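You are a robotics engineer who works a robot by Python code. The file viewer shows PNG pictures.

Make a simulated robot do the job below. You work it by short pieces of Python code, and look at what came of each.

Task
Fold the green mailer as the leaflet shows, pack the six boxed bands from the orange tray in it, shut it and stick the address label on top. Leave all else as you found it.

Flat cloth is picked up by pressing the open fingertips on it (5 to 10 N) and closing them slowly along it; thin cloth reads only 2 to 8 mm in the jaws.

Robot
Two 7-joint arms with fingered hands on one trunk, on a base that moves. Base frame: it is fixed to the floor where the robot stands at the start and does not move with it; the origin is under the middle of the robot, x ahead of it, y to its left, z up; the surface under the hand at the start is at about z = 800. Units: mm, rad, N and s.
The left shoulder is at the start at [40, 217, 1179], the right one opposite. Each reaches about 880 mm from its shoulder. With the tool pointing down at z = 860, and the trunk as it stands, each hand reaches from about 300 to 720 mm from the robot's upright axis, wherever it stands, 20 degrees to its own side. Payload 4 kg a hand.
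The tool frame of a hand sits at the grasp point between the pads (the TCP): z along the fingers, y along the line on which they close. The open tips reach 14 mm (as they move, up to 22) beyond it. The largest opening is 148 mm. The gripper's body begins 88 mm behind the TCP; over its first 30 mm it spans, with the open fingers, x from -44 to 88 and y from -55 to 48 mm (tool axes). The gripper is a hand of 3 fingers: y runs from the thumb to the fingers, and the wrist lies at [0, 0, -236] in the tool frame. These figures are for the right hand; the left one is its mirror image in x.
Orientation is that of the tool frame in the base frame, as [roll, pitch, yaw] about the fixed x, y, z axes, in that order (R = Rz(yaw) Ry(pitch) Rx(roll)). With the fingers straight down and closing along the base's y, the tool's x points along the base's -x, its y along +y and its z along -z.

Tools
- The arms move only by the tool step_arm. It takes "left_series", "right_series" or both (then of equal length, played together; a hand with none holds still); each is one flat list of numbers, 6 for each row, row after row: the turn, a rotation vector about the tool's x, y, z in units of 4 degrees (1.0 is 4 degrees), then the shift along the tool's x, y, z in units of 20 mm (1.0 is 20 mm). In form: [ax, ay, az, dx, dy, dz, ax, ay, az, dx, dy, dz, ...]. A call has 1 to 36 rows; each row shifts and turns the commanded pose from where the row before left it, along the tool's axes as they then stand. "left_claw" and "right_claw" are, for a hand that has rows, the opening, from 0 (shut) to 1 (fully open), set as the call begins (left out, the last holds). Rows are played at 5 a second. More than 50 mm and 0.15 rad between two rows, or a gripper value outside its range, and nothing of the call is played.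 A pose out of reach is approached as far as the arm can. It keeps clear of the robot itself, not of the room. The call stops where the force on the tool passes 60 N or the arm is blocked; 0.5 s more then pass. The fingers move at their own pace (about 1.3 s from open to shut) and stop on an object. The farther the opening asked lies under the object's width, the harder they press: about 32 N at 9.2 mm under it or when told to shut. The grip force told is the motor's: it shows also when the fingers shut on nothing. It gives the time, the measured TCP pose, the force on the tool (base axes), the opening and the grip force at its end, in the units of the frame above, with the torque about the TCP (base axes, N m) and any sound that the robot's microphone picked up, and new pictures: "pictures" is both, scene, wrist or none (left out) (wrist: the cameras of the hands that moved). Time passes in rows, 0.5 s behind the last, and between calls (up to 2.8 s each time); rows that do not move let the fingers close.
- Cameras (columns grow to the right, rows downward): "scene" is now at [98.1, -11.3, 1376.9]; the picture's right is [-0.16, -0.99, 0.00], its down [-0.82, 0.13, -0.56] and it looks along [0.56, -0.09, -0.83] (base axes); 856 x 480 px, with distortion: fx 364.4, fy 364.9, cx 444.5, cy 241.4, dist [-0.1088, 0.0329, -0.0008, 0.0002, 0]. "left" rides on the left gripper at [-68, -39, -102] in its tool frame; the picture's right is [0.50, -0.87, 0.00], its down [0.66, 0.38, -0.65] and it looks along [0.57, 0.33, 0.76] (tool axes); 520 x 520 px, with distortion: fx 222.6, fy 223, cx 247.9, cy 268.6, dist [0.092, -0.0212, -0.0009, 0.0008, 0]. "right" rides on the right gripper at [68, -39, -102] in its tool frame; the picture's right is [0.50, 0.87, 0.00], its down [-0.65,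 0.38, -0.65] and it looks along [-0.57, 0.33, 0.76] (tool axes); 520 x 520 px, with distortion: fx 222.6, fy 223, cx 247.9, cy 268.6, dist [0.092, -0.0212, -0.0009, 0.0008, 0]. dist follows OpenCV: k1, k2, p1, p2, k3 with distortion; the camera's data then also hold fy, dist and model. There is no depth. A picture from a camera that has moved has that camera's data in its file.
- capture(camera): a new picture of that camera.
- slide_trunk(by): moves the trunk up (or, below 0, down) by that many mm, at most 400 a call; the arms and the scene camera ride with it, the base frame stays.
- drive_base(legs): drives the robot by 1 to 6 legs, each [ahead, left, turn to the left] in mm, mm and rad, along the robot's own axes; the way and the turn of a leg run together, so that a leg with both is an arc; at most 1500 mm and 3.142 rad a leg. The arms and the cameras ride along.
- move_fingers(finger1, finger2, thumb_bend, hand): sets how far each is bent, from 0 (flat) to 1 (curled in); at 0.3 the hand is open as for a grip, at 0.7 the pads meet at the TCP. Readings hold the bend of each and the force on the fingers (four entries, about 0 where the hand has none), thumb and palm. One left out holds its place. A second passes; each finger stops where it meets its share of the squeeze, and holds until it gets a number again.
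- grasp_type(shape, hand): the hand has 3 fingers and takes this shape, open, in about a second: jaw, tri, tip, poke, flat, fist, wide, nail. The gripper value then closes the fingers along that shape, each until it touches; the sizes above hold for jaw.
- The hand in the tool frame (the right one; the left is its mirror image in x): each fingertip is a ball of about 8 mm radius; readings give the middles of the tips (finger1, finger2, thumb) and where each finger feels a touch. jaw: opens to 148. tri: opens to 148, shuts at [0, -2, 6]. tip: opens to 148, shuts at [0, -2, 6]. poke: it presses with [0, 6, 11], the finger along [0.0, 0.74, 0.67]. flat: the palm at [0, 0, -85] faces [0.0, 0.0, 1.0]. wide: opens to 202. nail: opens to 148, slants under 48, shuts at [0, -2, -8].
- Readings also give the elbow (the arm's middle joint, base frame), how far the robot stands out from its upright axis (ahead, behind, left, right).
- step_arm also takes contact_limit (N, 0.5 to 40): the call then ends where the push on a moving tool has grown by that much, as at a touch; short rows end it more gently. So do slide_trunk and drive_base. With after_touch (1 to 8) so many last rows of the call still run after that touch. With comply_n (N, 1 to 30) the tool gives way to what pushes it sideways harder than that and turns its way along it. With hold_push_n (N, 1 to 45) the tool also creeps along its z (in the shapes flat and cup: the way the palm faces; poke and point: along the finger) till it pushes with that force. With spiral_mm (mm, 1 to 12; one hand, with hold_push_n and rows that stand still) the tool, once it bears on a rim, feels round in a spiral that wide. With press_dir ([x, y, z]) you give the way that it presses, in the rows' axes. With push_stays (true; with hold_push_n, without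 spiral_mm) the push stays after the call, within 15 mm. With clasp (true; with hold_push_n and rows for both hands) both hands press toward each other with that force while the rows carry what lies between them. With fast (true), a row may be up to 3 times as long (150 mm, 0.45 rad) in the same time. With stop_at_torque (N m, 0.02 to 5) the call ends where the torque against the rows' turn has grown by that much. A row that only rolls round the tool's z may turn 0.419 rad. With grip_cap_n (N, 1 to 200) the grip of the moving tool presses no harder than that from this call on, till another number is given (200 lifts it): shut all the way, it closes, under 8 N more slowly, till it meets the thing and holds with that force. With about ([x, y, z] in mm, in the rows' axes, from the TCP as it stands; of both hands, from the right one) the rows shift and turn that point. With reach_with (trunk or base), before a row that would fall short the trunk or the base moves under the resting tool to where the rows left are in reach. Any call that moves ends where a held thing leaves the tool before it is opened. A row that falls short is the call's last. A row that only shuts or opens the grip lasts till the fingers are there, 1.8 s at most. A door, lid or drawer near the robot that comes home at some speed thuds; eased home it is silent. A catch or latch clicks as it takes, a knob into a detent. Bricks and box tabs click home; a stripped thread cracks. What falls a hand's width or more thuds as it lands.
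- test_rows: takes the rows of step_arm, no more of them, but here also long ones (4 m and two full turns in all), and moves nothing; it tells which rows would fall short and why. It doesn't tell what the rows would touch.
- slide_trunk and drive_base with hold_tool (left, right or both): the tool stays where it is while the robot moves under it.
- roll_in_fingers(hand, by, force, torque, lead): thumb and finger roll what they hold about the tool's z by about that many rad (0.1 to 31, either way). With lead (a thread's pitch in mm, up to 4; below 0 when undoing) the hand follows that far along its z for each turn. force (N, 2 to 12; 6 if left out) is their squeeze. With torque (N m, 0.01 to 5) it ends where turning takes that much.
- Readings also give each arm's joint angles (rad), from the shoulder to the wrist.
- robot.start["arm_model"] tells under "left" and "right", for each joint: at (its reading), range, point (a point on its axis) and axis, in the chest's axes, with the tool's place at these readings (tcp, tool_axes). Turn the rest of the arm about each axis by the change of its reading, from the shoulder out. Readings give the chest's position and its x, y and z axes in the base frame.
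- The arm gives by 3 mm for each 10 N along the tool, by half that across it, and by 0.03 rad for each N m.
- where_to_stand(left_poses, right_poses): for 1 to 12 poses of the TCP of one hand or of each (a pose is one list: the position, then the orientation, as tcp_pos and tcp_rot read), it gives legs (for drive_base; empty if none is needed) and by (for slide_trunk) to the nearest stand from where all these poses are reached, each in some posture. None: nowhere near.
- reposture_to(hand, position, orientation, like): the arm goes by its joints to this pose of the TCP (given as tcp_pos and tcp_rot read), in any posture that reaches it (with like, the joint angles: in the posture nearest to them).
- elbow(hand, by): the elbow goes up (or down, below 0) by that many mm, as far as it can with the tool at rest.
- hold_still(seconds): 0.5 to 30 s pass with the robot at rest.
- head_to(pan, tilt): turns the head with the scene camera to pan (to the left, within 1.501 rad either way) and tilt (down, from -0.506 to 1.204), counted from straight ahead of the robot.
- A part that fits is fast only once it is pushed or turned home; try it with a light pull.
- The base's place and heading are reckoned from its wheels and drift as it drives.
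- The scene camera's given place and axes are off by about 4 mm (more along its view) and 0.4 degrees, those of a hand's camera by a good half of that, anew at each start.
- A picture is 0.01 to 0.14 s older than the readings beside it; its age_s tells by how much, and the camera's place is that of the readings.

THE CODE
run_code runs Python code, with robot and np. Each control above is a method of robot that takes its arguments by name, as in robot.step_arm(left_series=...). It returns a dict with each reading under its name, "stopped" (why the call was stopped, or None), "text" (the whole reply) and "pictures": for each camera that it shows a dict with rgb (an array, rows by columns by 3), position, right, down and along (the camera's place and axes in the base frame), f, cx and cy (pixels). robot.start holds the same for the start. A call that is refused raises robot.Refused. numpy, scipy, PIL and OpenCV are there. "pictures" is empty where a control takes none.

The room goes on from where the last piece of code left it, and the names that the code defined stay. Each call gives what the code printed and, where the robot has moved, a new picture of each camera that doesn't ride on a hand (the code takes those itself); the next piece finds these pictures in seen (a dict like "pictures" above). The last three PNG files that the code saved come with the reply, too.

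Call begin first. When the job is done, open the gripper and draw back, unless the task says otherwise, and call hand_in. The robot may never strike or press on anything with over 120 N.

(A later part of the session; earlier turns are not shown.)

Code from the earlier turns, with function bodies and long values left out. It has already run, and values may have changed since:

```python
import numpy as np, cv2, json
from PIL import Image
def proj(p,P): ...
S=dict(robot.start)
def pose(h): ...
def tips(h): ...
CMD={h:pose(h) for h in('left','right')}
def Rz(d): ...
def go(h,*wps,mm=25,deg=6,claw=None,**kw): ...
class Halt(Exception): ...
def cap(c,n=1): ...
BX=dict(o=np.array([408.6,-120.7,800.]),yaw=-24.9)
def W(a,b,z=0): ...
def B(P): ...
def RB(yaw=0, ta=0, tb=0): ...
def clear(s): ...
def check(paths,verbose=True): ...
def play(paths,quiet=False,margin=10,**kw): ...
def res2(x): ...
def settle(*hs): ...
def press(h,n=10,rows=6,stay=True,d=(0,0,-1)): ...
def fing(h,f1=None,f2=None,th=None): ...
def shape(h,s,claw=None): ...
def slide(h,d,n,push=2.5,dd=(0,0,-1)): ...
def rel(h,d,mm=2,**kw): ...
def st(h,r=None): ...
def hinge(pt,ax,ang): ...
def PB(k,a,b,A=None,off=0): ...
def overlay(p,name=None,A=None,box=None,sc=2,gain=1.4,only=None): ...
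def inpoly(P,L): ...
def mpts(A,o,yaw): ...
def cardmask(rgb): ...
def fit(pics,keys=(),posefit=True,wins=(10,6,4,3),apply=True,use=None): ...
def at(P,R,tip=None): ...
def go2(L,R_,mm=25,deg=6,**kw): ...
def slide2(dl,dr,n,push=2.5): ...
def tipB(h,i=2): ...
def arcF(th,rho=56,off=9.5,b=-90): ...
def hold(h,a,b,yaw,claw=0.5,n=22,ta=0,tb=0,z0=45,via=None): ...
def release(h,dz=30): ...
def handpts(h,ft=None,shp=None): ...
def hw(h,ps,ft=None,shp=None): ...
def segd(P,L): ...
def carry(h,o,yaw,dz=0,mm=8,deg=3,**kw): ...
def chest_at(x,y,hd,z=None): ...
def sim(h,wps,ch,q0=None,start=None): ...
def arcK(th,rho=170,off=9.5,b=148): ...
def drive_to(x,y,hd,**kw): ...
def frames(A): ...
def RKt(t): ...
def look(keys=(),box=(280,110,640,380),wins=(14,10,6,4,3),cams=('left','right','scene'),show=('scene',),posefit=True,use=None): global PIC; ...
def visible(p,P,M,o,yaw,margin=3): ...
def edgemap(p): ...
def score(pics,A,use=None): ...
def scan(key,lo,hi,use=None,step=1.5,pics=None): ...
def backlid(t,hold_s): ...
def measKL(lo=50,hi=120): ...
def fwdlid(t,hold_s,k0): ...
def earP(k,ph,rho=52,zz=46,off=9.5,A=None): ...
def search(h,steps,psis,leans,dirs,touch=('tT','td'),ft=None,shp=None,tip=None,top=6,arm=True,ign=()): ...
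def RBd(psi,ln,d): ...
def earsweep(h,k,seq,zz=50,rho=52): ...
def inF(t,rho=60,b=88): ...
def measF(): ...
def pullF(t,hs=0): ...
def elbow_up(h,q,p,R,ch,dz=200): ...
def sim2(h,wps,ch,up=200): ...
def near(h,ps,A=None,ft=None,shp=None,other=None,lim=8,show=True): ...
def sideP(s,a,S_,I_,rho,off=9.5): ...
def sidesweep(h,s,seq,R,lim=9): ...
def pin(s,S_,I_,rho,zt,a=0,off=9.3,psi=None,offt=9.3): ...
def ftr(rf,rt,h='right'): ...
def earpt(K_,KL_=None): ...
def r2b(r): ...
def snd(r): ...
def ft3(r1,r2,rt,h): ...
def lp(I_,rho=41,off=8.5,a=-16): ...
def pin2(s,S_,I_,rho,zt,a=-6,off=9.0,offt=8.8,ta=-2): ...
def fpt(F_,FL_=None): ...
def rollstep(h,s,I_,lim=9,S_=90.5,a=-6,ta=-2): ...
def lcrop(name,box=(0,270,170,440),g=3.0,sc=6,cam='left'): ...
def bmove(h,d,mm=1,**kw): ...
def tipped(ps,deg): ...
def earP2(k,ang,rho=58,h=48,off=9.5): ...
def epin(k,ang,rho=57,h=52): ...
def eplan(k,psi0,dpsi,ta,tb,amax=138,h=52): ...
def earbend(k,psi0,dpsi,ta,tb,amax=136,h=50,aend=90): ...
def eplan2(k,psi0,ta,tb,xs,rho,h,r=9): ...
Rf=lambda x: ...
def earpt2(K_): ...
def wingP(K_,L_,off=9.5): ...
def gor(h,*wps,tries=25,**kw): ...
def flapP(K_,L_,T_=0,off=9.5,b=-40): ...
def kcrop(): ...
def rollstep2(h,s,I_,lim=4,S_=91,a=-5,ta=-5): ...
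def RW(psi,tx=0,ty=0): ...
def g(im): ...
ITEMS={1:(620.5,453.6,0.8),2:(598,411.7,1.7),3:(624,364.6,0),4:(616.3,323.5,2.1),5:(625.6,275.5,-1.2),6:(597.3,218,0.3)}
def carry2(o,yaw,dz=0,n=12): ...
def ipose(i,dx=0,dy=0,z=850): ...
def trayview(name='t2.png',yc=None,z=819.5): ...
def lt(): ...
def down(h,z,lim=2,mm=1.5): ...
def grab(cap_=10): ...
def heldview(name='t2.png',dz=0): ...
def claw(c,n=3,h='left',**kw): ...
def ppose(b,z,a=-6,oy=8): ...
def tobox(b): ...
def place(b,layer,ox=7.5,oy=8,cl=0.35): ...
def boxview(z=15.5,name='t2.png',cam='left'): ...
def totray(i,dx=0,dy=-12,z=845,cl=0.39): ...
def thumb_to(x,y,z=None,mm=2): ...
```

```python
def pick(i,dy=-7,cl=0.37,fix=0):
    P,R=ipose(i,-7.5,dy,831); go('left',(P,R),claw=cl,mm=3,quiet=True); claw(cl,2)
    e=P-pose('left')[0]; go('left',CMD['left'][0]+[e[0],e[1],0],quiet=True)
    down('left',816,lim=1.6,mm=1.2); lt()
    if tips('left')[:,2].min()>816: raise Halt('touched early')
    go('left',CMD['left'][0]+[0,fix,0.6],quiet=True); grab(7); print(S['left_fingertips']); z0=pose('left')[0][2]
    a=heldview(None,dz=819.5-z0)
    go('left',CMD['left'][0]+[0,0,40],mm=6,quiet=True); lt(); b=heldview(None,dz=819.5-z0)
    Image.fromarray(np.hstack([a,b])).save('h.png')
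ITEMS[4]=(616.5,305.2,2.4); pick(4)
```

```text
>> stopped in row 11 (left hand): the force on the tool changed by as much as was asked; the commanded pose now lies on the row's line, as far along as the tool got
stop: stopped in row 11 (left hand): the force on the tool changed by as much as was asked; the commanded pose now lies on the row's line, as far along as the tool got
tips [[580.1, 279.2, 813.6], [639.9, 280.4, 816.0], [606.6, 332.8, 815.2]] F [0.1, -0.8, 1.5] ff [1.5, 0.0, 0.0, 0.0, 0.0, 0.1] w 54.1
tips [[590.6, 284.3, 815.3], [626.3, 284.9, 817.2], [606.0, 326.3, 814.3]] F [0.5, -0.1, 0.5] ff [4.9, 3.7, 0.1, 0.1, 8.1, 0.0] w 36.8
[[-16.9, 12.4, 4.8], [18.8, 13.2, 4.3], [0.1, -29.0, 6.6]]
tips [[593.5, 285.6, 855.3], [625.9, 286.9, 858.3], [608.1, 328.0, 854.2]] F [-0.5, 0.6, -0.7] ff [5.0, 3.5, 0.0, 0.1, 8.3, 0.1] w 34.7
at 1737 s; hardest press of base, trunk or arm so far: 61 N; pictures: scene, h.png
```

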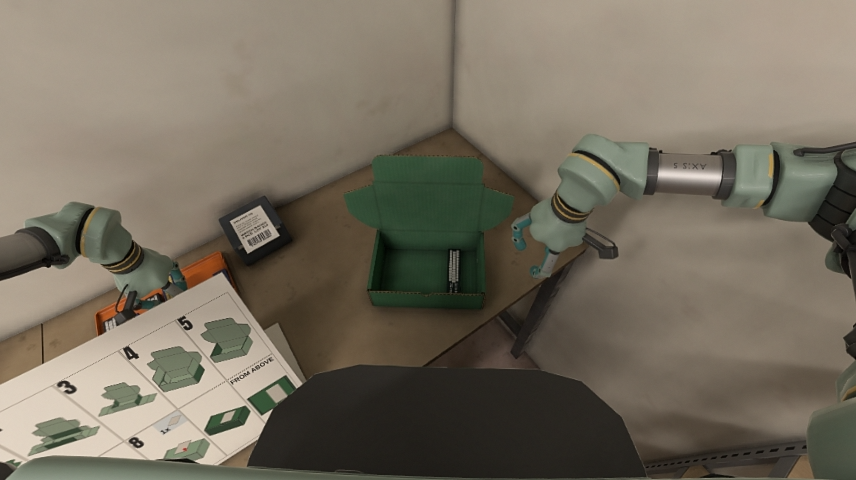

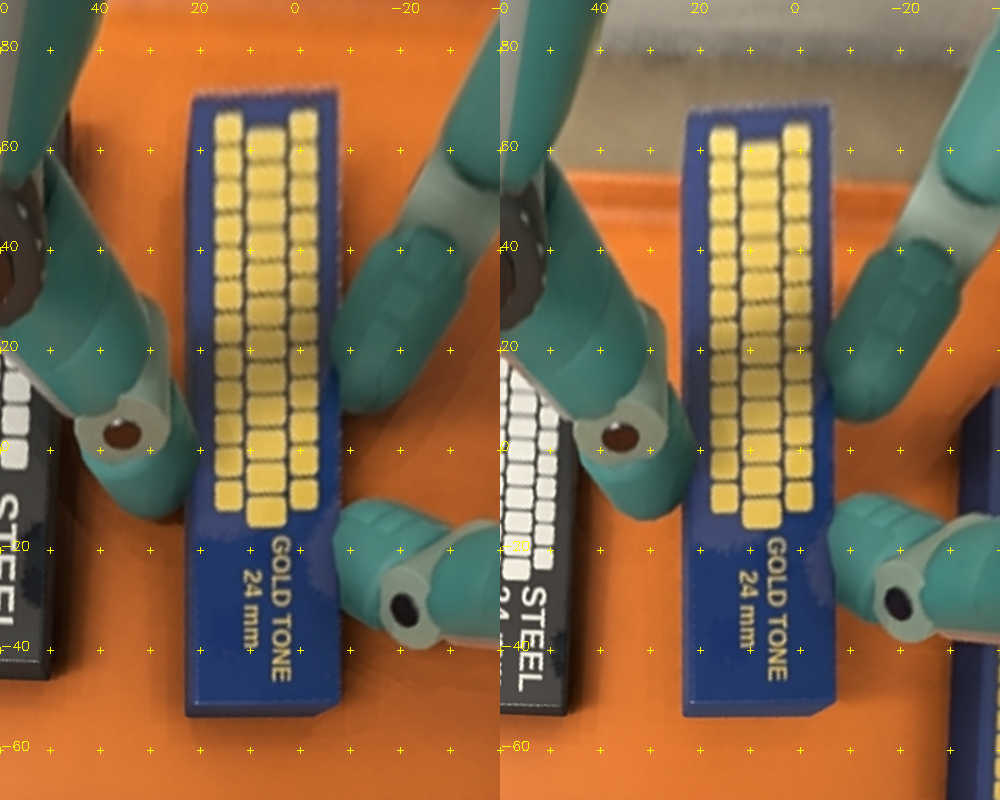

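```python
def tobox(b):
    p=CMD['left'][0].copy(); p[2]=935
    go('left',p,(np.array([595,190,955.]),RW(175,-3,0)),(np.array([505,15,972.]),RW(160,-4,0)),(W(-30,95,145),RB(180,-4,0)),ppose(b,115,-12),mm=18,deg=4)
tobox(-6); place(-6,0,ox=9,oy=7.5); boxview(17,'b.png')
totray(3,-7.5,-13,840); thumb_to(616.5,386,831); lt(); trayview();
```

```text
clear: {'lleaf': (36, 19)}
l t=1746.0 p=[ 355.5 -177.6  916.4] err=[-2.1 -0.   1.4] 0.2deg F=[-0.1, 0.8, -1.2] ff=[5.0, 4.1, 0.0, 0.1, 9.0, 0.0] w=36.4 elb=[425.9, 86.4, 1223.8]
  >> stopped in row 10 (left hand): the force on the tool changed by as much as was asked; the commanded pose now lies on the row's line, as far along as the tool got
stop: stopped in row 10 (left hand): the force on the tool changed by as much as was asked; the commanded pose now lies on the row's line, as far along as the tool got
z [ -4.8 -13.3  19.9] [[-20.1, -25.2, 14.2], [13.0, -24.1, 16.8], [-4.0, 17.4, 14.4]]
tips [[328.7, -176.1, 812.9], [376.2, -212.8, 815.2], [384.8, -154.9, 814.2]] F [0.4, -0.5, -0.1] ff [0.5, 0.0, 0.1, 0.0, 0.0, 0.1] w 52.2
  clear: {'lleaf': (37, 12)}
l t=1765.8 p=[616.6 348.6 915.5] err=[ 0.4 -1.   0.5] 0.3deg F=[-1.1, 0.1, -0.1] ff=[0.0, 0.0, 0.1, 0.1, 0.0, 0.1] w=57.5 elb=[387.1, 482.6, 1272.3]
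elbow [403.8, 456.4, 1242.0]
tips [[586.4, 328.6, 830.1], [649.4, 329.4, 831.5], [617.0, 384.6, 830.7]] F [0.2, 0.2, 0.1] ff [0.1, 0.0, 0.0, 0.0, 0.0, 0.0] w 57.5
at 1769 s; hardest press of base, trunk or arm so far: 61 N; pictures: scene, b.png, t2.png
```

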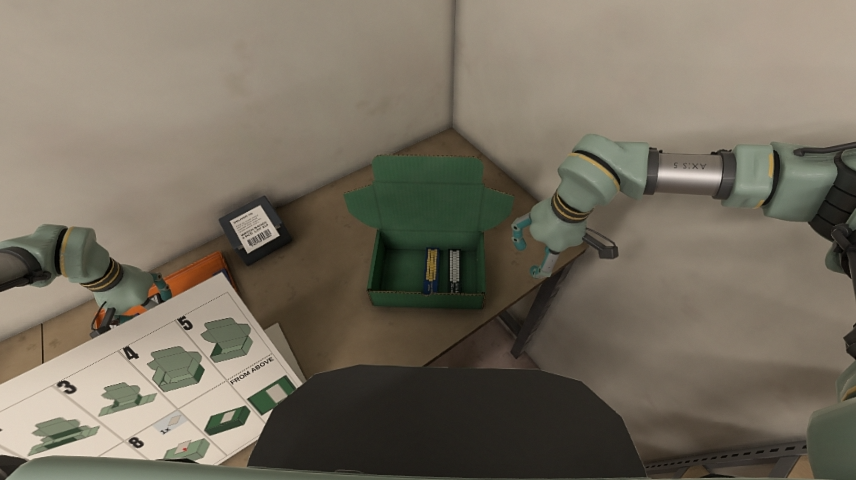

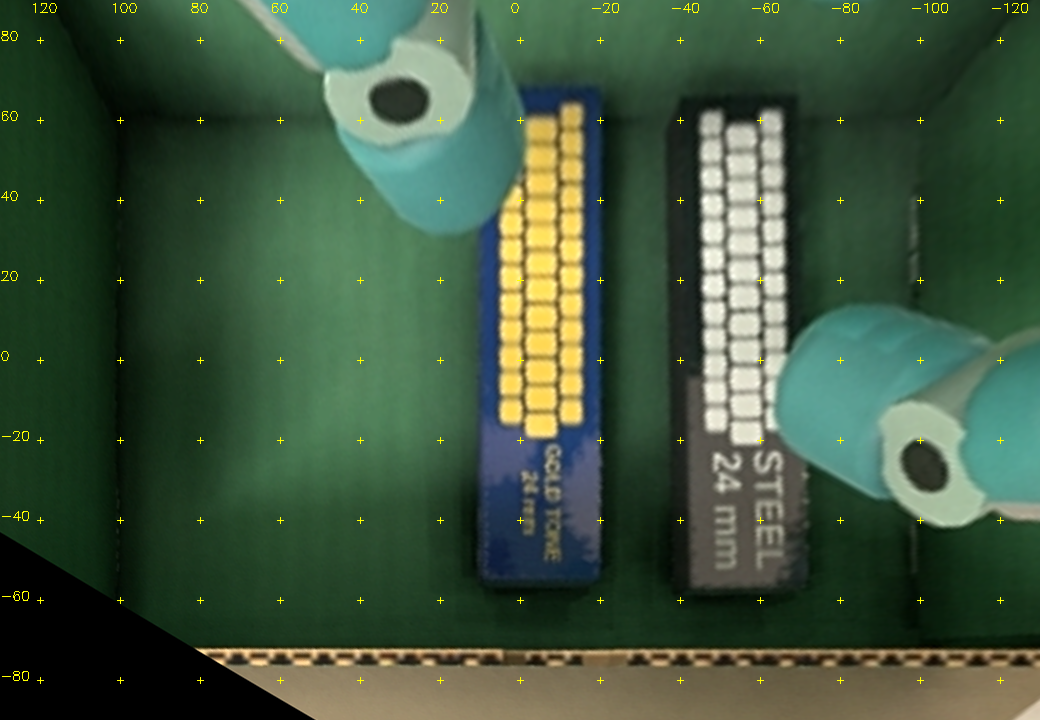

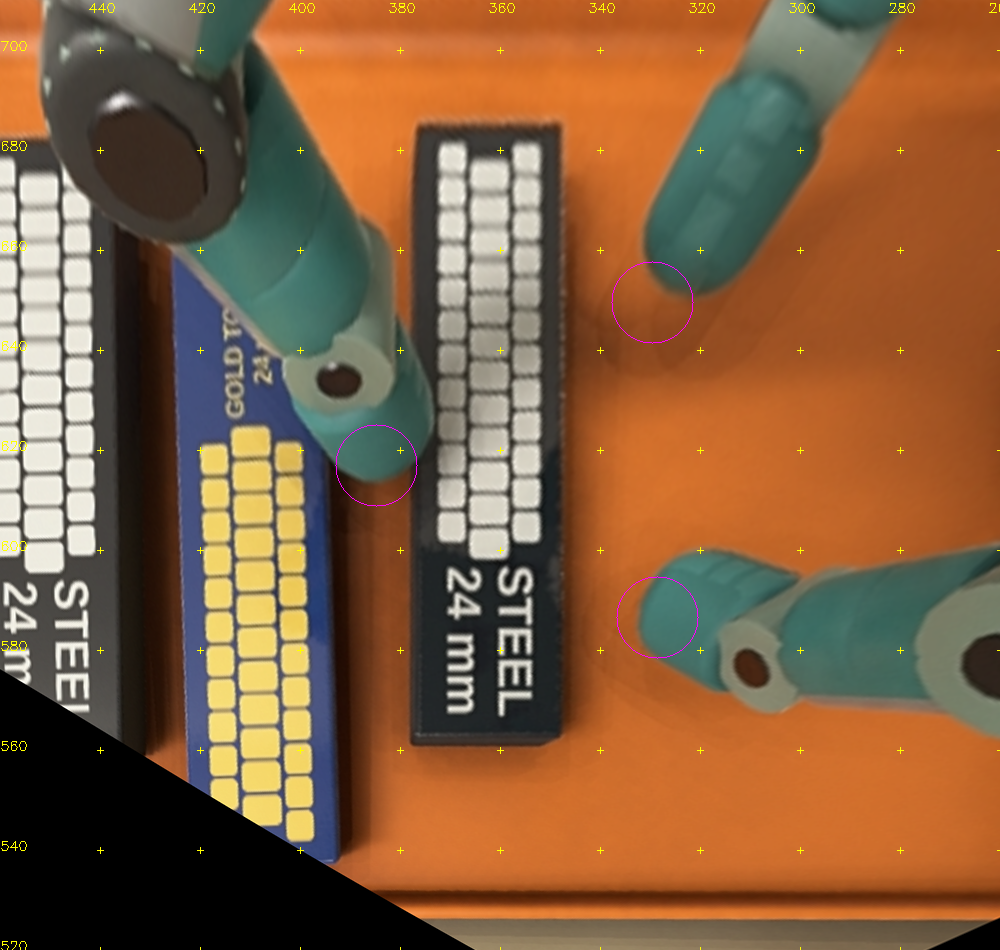

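```python
thumb_to(624,385.8); down('left',824,lim=1.3,mm=1.2); lt()
go('left',CMD['left'][0]+[0,-12,0],mm=2,quiet=True,contact_limit=4); lt(); yt=tips('left')[2,1]
go('left',CMD['left'][0]+[0,4,0],CMD['left'][0]+[0,4,6],mm=2,quiet=True); trayview()
ITEMS[3]=(623.7,yt-7.8-14.6,0); print(ITEMS[3])
```

```text
stop: None
tips [[594.4, 331.0, 819.0], [657.4, 331.8, 820.4], [625.0, 387.0, 819.6]] F [0.1, 0.2, 0.7] ff [0.0, 0.0, 0.0, 0.1, 0.3, 0.0] w 57.6
tips [[594.8, 319.3, 818.0], [657.8, 320.1, 819.4], [625.4, 375.3, 818.6]] F [-0.1, 0.6, 0.4] ff [0.0, 0.1, 0.0, 0.1, 0.4, 0.1] w 57.7
(623.7, np.float64(352.90600971269345), 0)
at 1775 s; hardest press of base, trunk or arm so far: 61 N; pictures: scene, t2.png
```

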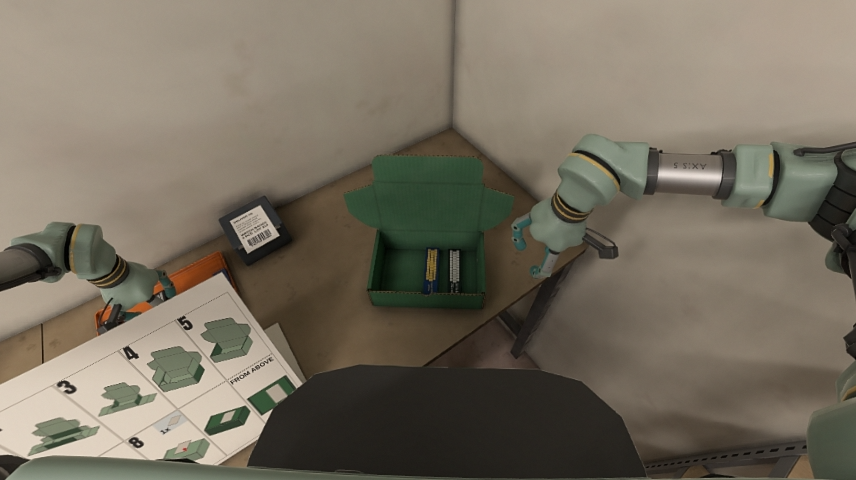

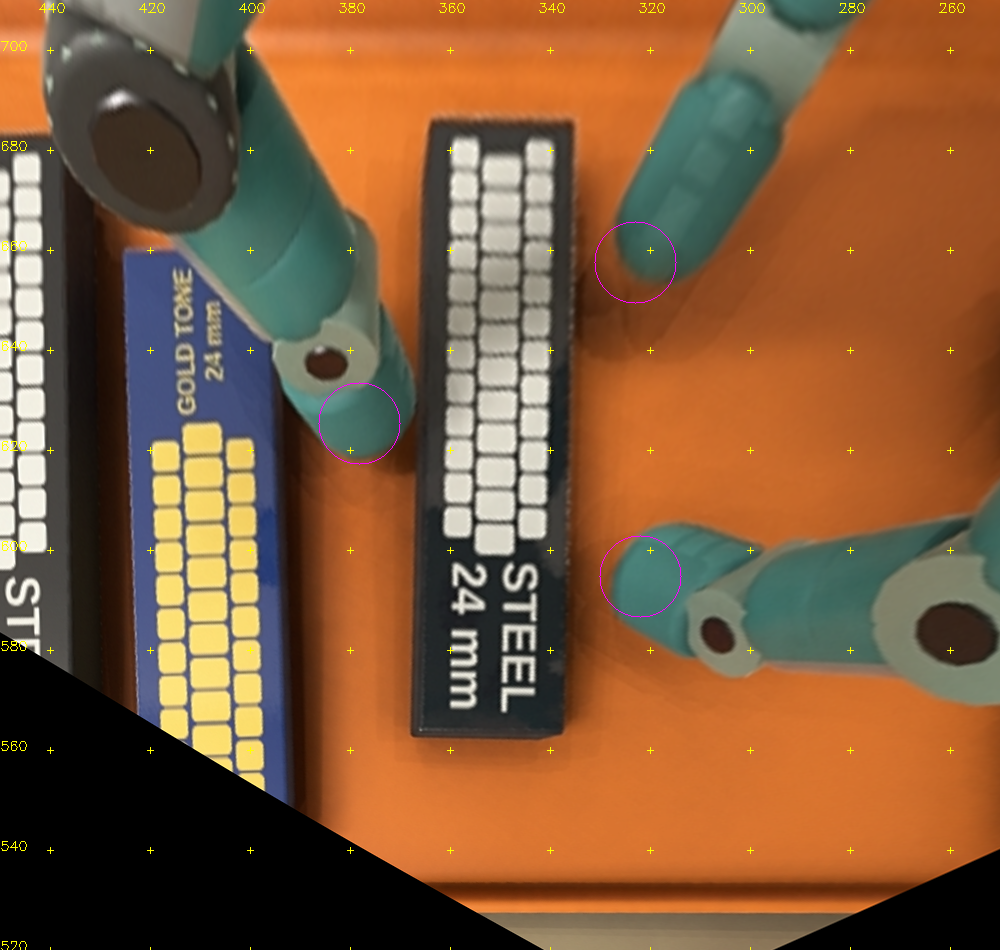

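```python
ITEMS[3]=(624,351.3,-0.9); pick(3,dy=-6.5)
print(near('left',ppose(43,20,-1)))
```

```text
>> stopped in row 11 (left hand): the force on the tool changed by as much as was asked; the commanded pose now lies on the row's line, as far along as the tool got
stop: stopped in row 11 (left hand): the force on the tool changed by as much as was asked; the commanded pose now lies on the row's line, as far along as the tool got
tips [[585.3, 327.0, 812.8], [647.0, 325.9, 815.1], [617.7, 379.8, 813.9]] F [0.5, -0.3, 1.0] ff [0.2, 0.1, 0.0, 0.0, 0.1, 0.0] w 54.7
tips [[598.8, 331.9, 817.6], [634.2, 330.7, 818.8], [618.1, 373.0, 814.9]] F [0.1, 0.4, 0.7] ff [3.7, 3.4, 0.1, 0.0, 7.2, 0.0] w 38.5
[[-17.9, 12.9, 3.3], [17.6, 13.4, 3.3], [0.5, -28.6, 6.7]]
tips [[597.1, 330.5, 855.8], [632.6, 328.8, 856.4], [616.4, 371.6, 853.1]] F [-0.3, 0.3, -1.3] ff [3.7, 3.6, 0.0, 0.0, 7.4, 0.0] w 38.4
{'tT-base': 3, 'tT-table': 5, '2T-base': 6, '1T-base': 6, 'td-base': 8, '1T-table': 8}
{'td-base': 8, '2T-base': 6, 'tT-base': 3, '1T-base': 6, 'tT-table': 5, '1T-table': 8}
at 1784 s; hardest press of base, trunk or arm so far: 61 N; pictures: scene, h.png
```

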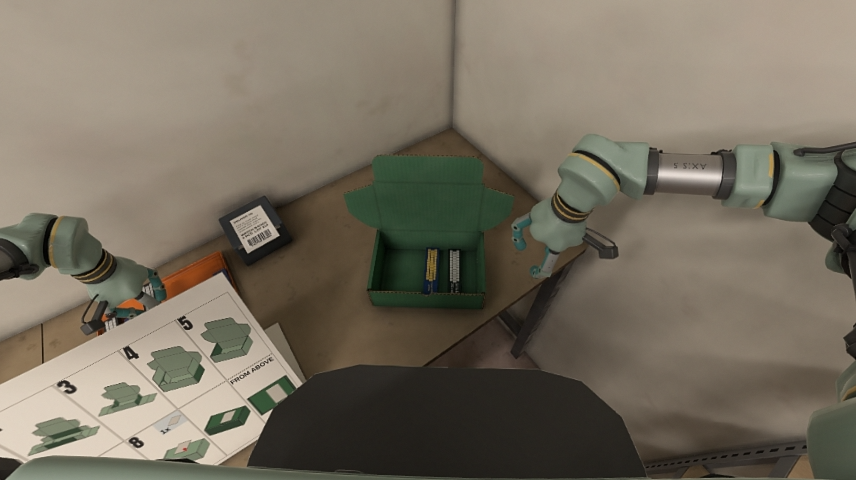

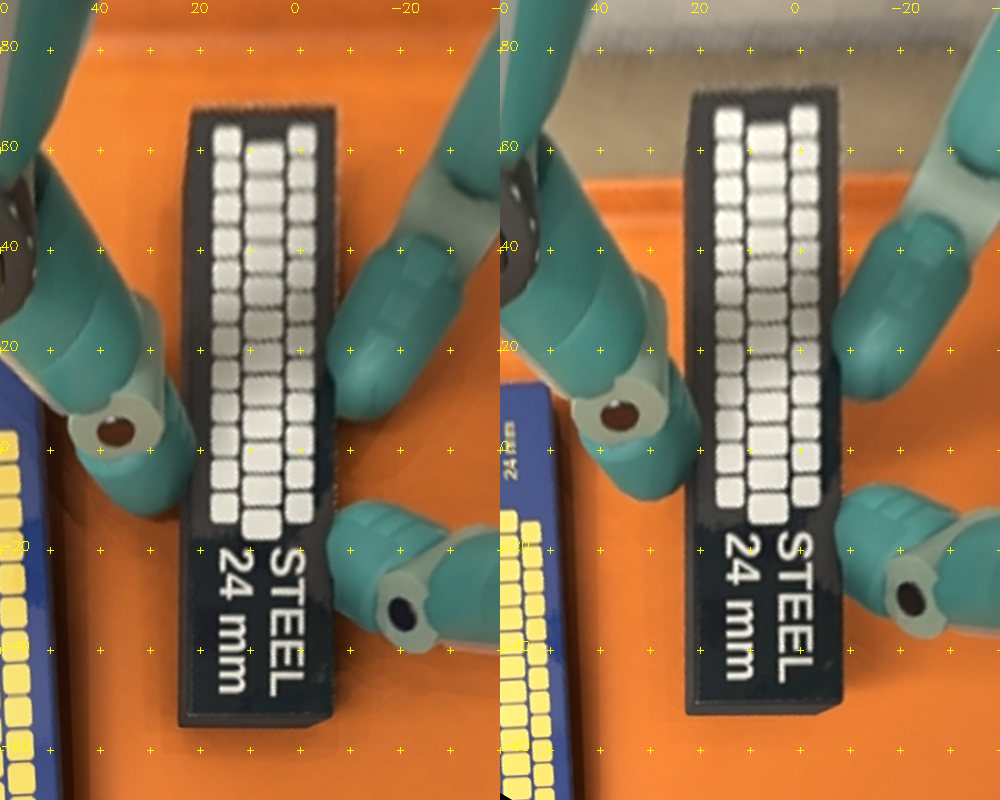

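```python
tobox(44); place(44,0,ox=7.5,oy=7); boxview(17,'b.png')
totray(2,0,-17,840); print(tips('left')[2]); thumb_to(598,430.5,831); lt(); trayview();
```

```text
clear: {'lleaf': (36, 21)}
l t=1793.2 p=[ 387.8 -137.1  915.4] err=[-0.3  0.9  0.4] 0.2deg F=[-0.7, 0.8, -1.0] ff=[4.3, 3.3, 0.0, 0.0, 7.7, 0.0] w=37.9 elb=[443.9, 135.4, 1218.2]
  >> stopped in row 10 (left hand): the force on the tool changed by as much as was asked; the commanded pose now lies on the row's line, as far along as the tool got
stop: stopped in row 10 (left hand): the force on the tool changed by as much as was asked; the commanded pose now lies on the row's line, as far along as the tool got
z [-1.7 37.  19. ] [[-19.2, 24.3, 13.2], [15.3, 23.9, 15.9], [-0.9, 65.6, 12.4]]
tips [[363.7, -139.0, 812.3], [410.1, -174.9, 813.9], [418.4, -116.7, 813.3]] F [0.3, 0.2, 0.0] ff [0.7, 0.0, 0.0, 0.1, 0.0, 0.0] w 52.3
  clear: {'lleaf': (37, 10)}
l t=1812.7 p=[595.9 394.2 914.9] err=[-2.3  1.5 -0.1] 0.1deg F=[-0.1, -0.3, 0.0] ff=[0.0, 0.0, 0.1, 0.0, 0.0, 0.0] w=57.1 elb=[364.5, 510.0, 1280.8]
elbow [385.8, 480.4, 1254.2]
[596.15934824 430.46371093 833.2270732 ]
tips [[568.8, 375.1, 830.2], [632.5, 377.1, 831.8], [598.6, 431.1, 831.4]] F [0.3, 0.2, 0.8] ff [0.1, 0.0, 0.1, 0.0, 0.0, 0.0] w 57.1
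at 1815 s; hardest press of base, trunk or arm so far: 61 N; pictures: scene, b.png, t2.png
```

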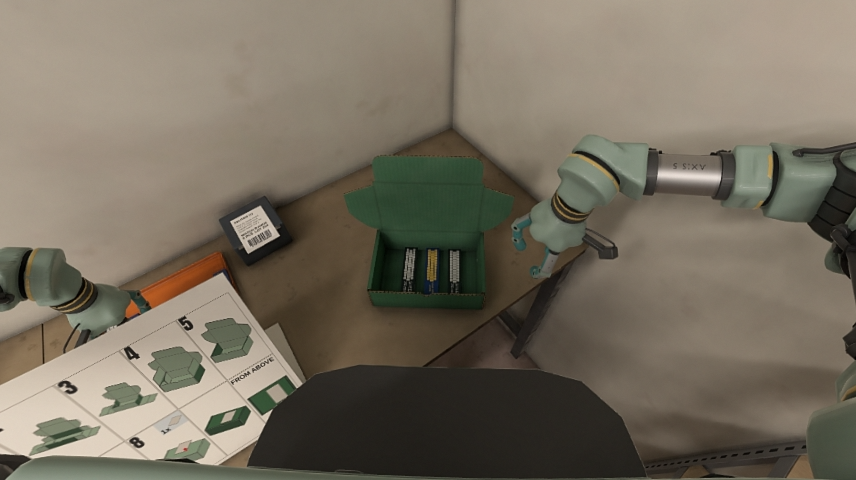

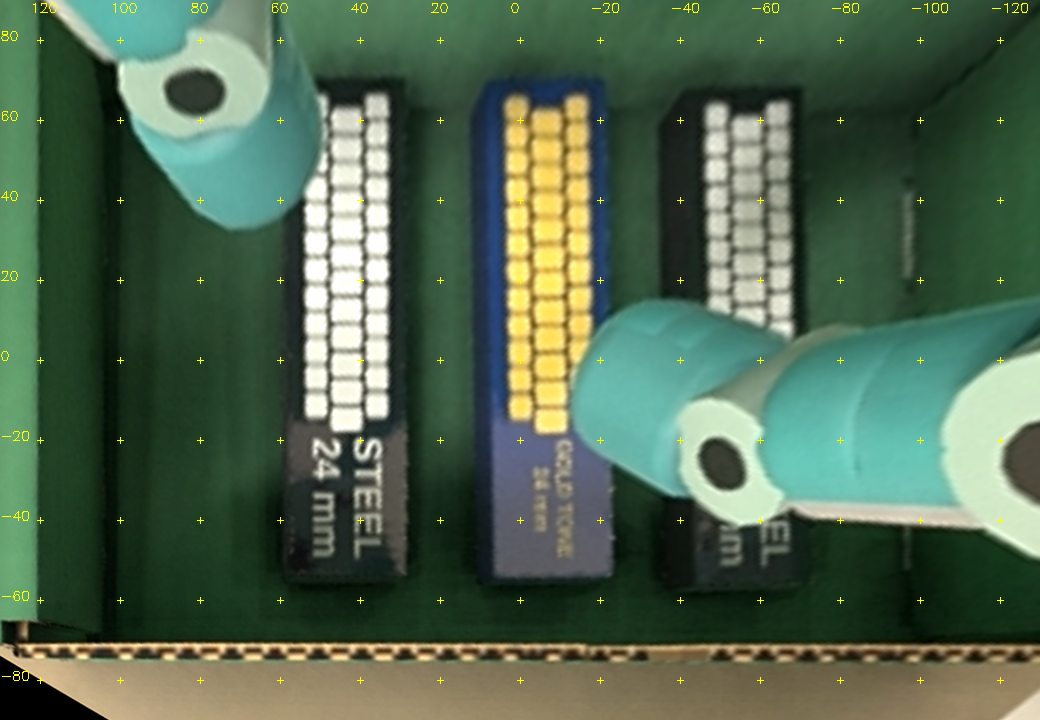

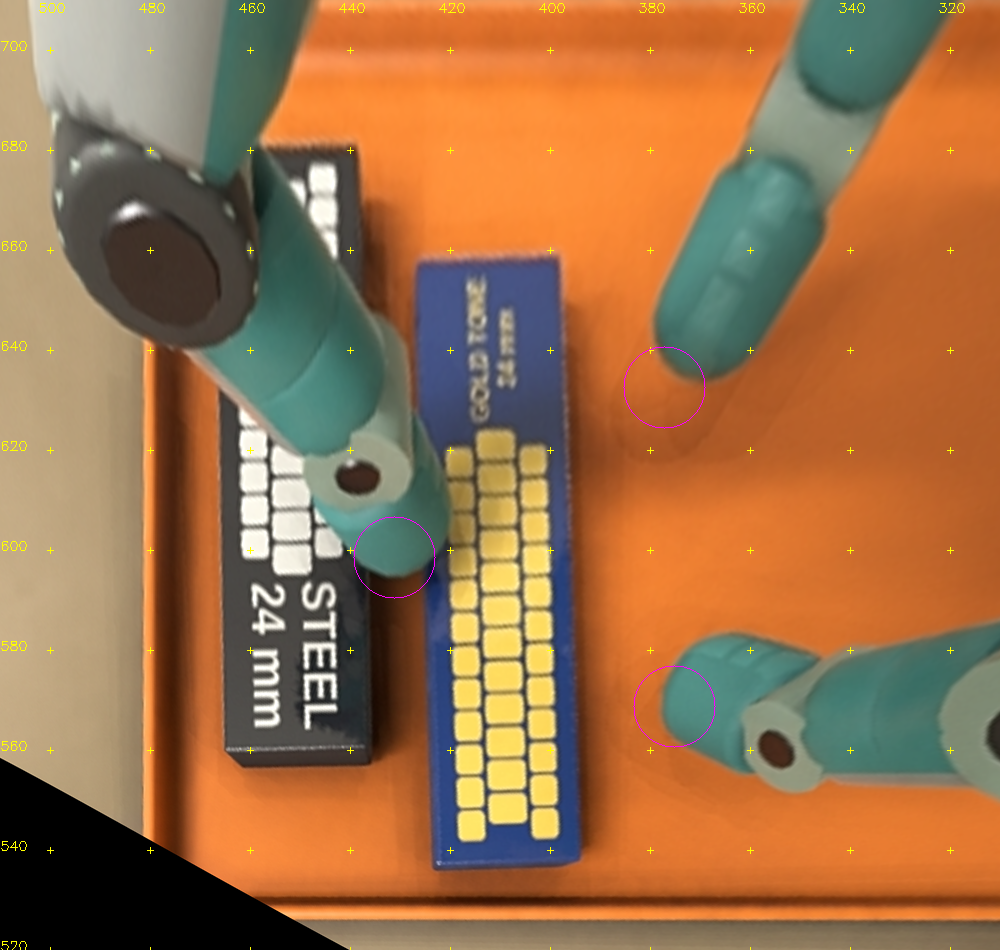

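```python
down('left',825,lim=1.3,mm=1); lt()
go('left',CMD['left'][0]+[0,-16,0],mm=2,quiet=True,contact_limit=4); lt(); yt=tips('left')[2,1]
go('left',CMD['left'][0]+[0,5,3],mm=2,quiet=True); lt(); trayview();
```

```text
>> stopped in row 11 (left hand): the force on the tool changed by as much as was asked; the commanded pose now lies on the row's line, as far along as the tool got
stop: stopped in row 11 (left hand): the force on the tool changed by as much as was asked; the commanded pose now lies on the row's line, as far along as the tool got
tips [[568.0, 373.7, 822.4], [631.7, 375.7, 824.0], [597.8, 429.7, 823.6]] F [-0.4, 0.8, 1.3] ff [0.0, 0.0, 0.0, 0.0, 0.8, 0.0] w 57.5
tips [[568.0, 357.9, 822.6], [631.7, 359.9, 824.2], [598.0, 412.8, 823.6]] F [0.6, 0.2, 0.9] ff [0.0, 0.1, 0.0, 0.0, 1.5, 0.0] w 56.8
tips [[567.6, 363.5, 825.6], [631.3, 365.3, 827.3], [597.7, 418.3, 826.5]] F [0.3, 0.4, -0.1] ff [0.1, 0.1, 0.0, 0.0, 0.0, 0.0] w 56.8
at 1821 s; hardest press of base, trunk or arm so far: 61 N; pictures: scene, t2.png
```

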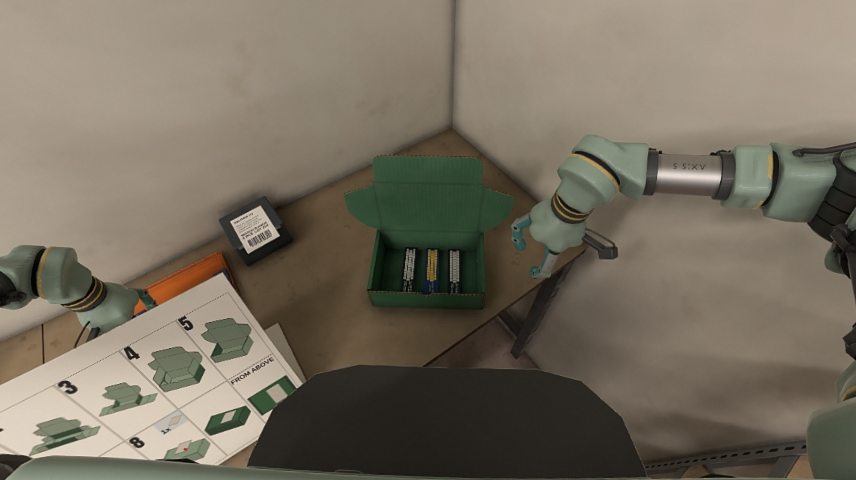

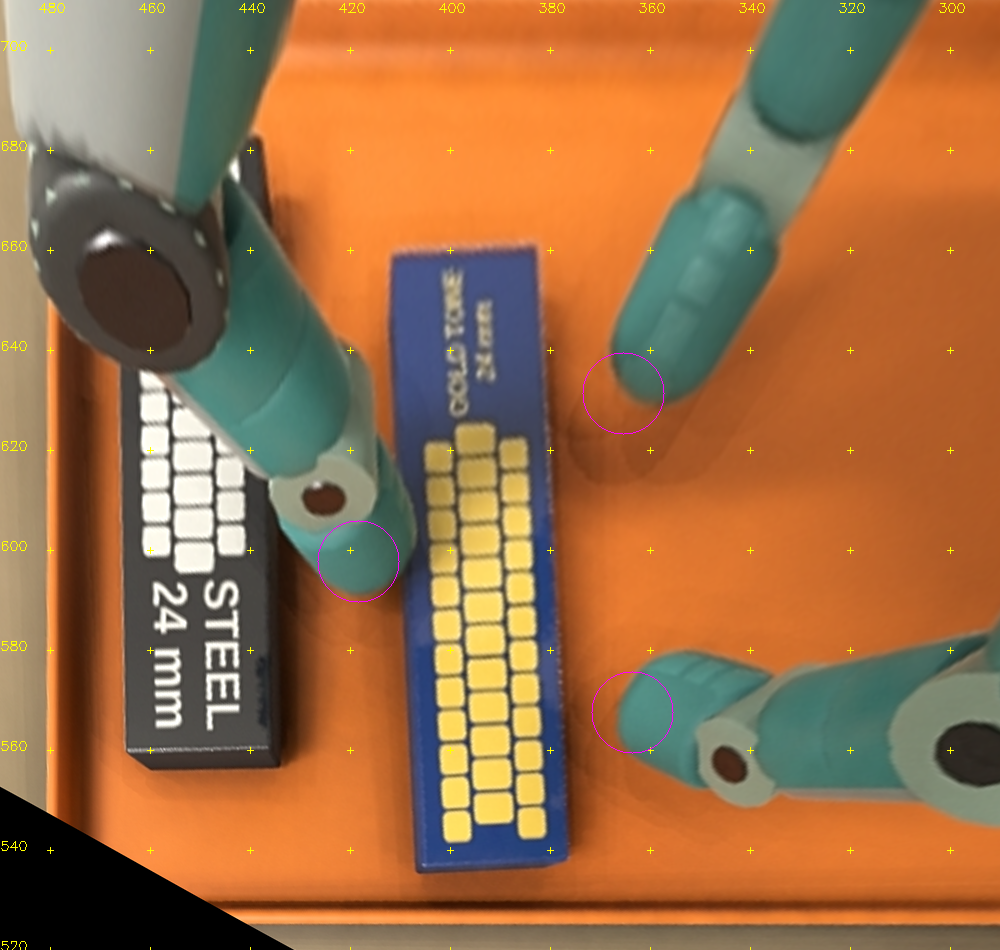

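```python
ITEMS[2]=(598.3,394,2.8); pick(2,dy=-6.5)
```

```text
>> stopped in row 12 (left hand): the force on the tool changed by as much as was asked; the commanded pose now lies on the row's line, as far along as the tool got
stop: stopped in row 12 (left hand): the force on the tool changed by as much as was asked; the commanded pose now lies on the row's line, as far along as the tool got
tips [[562.6, 367.4, 813.4], [623.8, 371.4, 814.7], [589.8, 423.3, 813.4]] F [-0.1, -0.3, 1.2] ff [0.6, 0.0, 0.1, 0.0, 0.0, 0.0] w 54.8
tips [[574.4, 375.2, 815.2], [607.2, 377.3, 815.7], [590.0, 417.1, 813.9]] F [0.0, -0.5, -0.4] ff [2.5, 5.4, 0.0, 0.0, 7.9, 0.1] w 36.0
[[-18.0, 11.4, 3.9], [14.8, 10.9, 4.4], [-0.4, -29.7, 5.6]]
tips [[572.8, 373.2, 857.1], [606.6, 375.8, 856.0], [589.7, 414.4, 855.4]] F [-0.3, 0.7, -0.8] ff [3.2, 6.0, 0.1, 0.0, 9.5, 0.0] w 35.8
at 1830 s; hardest press of base, trunk or arm so far: 61 N; pictures: scene, h.png
```

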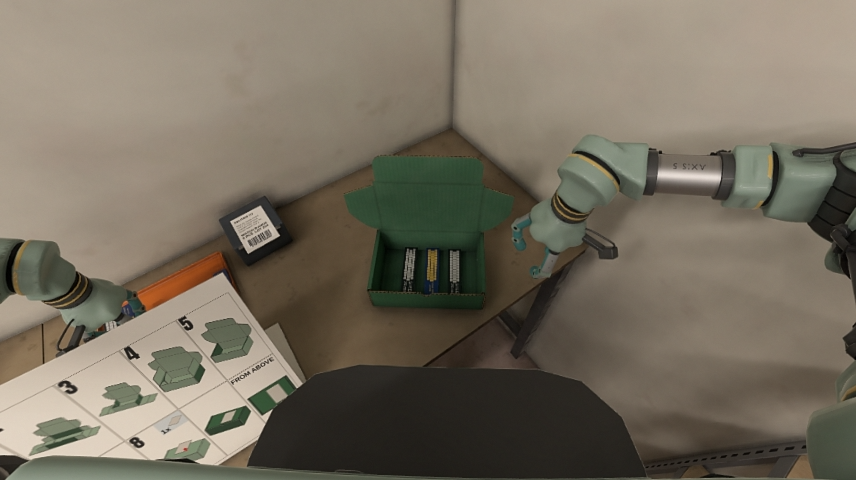

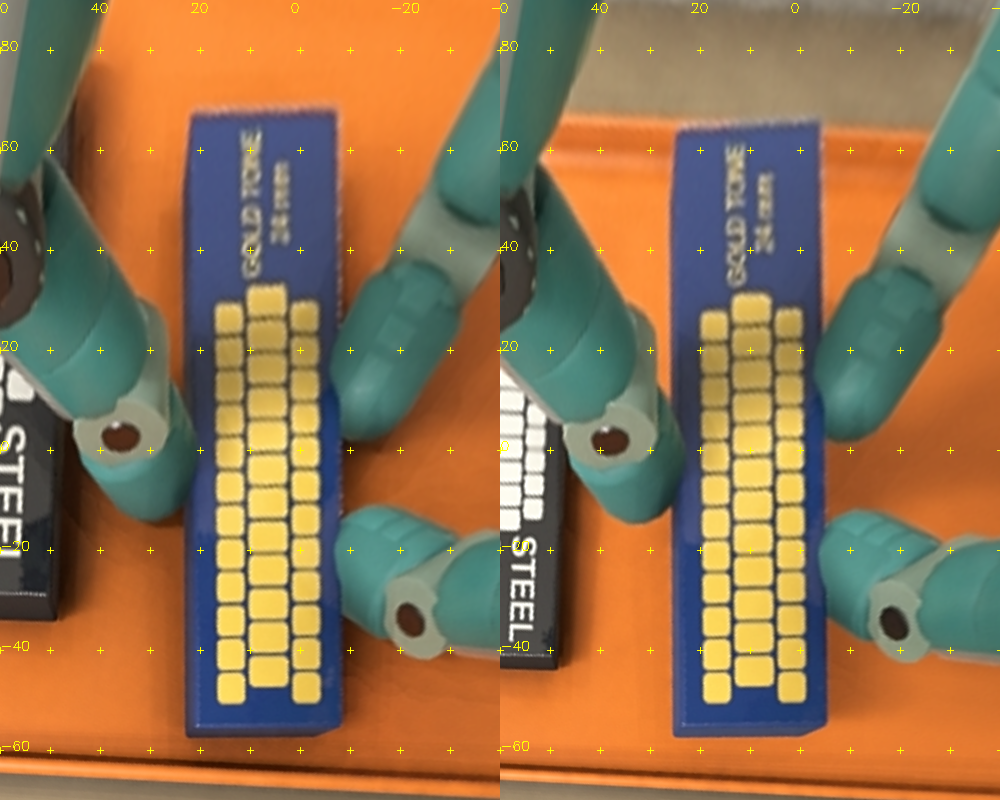

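```python
tobox(-55); place(-55,1,ox=6,oy=7.5); boxview(31,'b.png')
totray(1,0,-13,845); print(tips('left')[2]); thumb_to(620,476,833); lt(); trayview();
```

```text
clear: {'lleaf': (36, 24), 'arms': (39, 44)}
l t=1841.3 p=[ 324.4 -217.9  910.5] err=[-3.2 -1.5 -4.5] 0.9deg F=[0.1, 0.3, -0.4] ff=[3.4, 6.0, 0.0, 0.0, 9.2, 0.0] w=35.8 elb=[397.1, 50.5, 1203.0]
  >> stopped in row 6 (left hand): the force on the tool changed by as much as was asked; the commanded pose now lies on the row's line, as far along as the tool got
stop: stopped in row 6 (left hand): the force on the tool changed by as much as was asked; the commanded pose now lies on the row's line, as far along as the tool got
z [  0.6 -64.3  31.5] [[-18.6, -74.8, 27.2], [15.3, -74.0, 26.3], [0.5, -34.5, 26.2]]
tips [[301.6, -220.2, 824.4], [347.0, -254.9, 826.3], [356.0, -197.8, 826.0]] F [-0.5, -0.1, 0.4] ff [0.0, 0.1, 0.0, 0.0, 0.1, 0.0] w 52.3
  clear: {'lleaf': (37, 14)}
l t=1860.0 p=[619.5 442.  914.5] err=[-0.9  3.4 -0.5] 0.2deg F=[-0.6, 0.8, 0.1] ff=[0.1, 0.1, 0.0, 0.1, 0.0, 0.1] w=57.9 elb=[368.9, 506.2, 1280.6]
elbow [380.2, 482.6, 1247.2]
[617.26347722 478.48362029 837.41138477]
tips [[589.6, 420.2, 833.0], [653.0, 421.5, 835.5], [620.3, 475.9, 832.8]] F [0.1, 0.3, 0.0] ff [0.0, 0.0, 0.0, 0.1, 0.0, 0.0] w 57.9
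at 1863 s; hardest press of base, trunk or arm so far: 61 N; pictures: scene, b.png, t2.png
```

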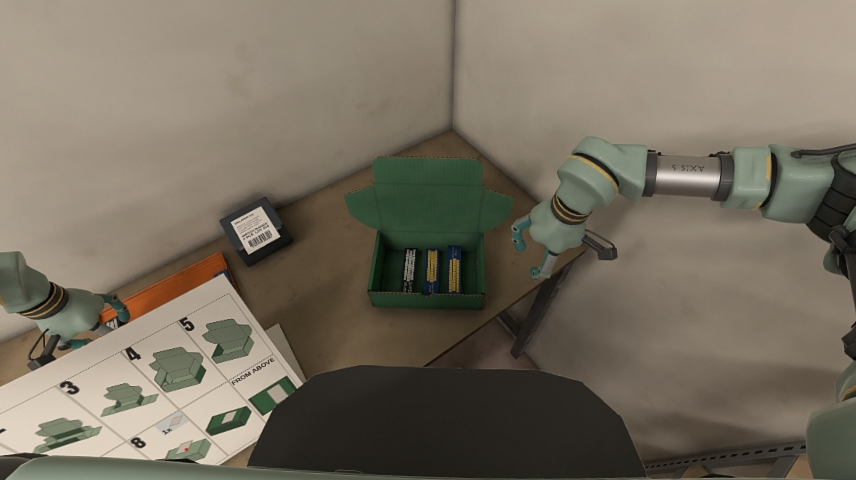

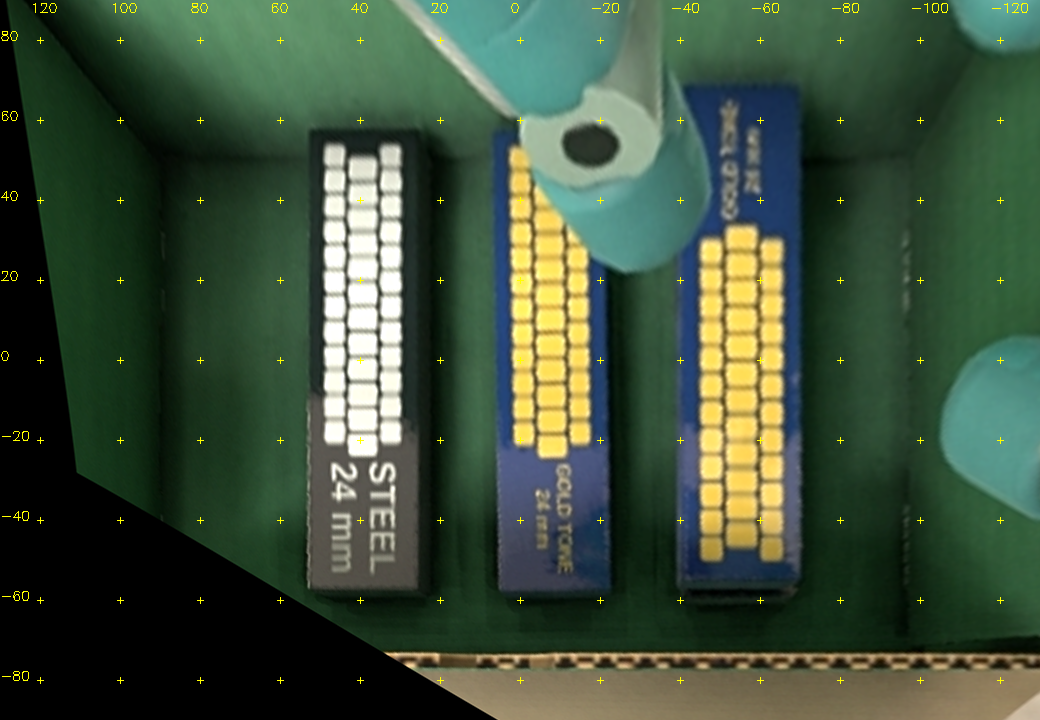

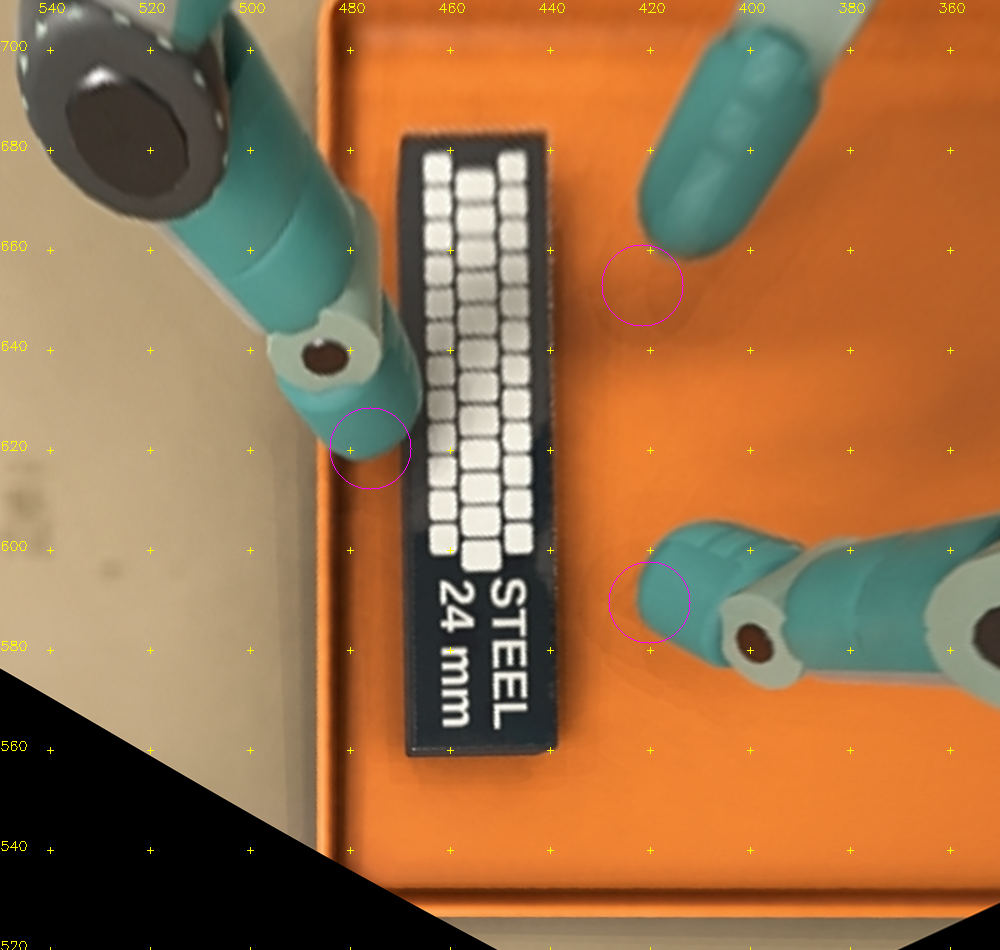

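```python
thumb_to(620.5,479); down('left',828,lim=1.3,mm=1); lt()
go('left',CMD['left'][0]+[0,-24,0],mm=2,quiet=True,contact_limit=4); lt(); yt=tips('left')[2,1]
go('left',CMD['left'][0]+[0,4,3],mm=2,quiet=True); lt(); trayview();
```

```text
stop: None
tips [[590.4, 425.1, 819.3], [653.8, 426.4, 821.8], [621.1, 480.8, 819.1]] F [-0.7, 0.3, -1.1] ff [0.0, 0.0, 0.0, 0.0, 0.0, 0.0] w 57.9
tips [[591.3, 400.0, 819.0], [654.7, 401.3, 821.5], [622.0, 455.7, 818.8]] F [0.5, -0.5, -0.1] ff [0.0, 0.0, 0.0, 0.1, 0.6, 0.0] w 57.9
tips [[591.3, 402.6, 821.5], [654.7, 403.9, 824.0], [622.0, 458.3, 821.3]] F [-0.7, -0.2, 0.4] ff [0.1, 0.0, 0.0, 0.1, 0.0, 0.0] w 57.7
at 1870 s; hardest press of base, trunk or arm so far: 61 N; pictures: scene, t2.png
```

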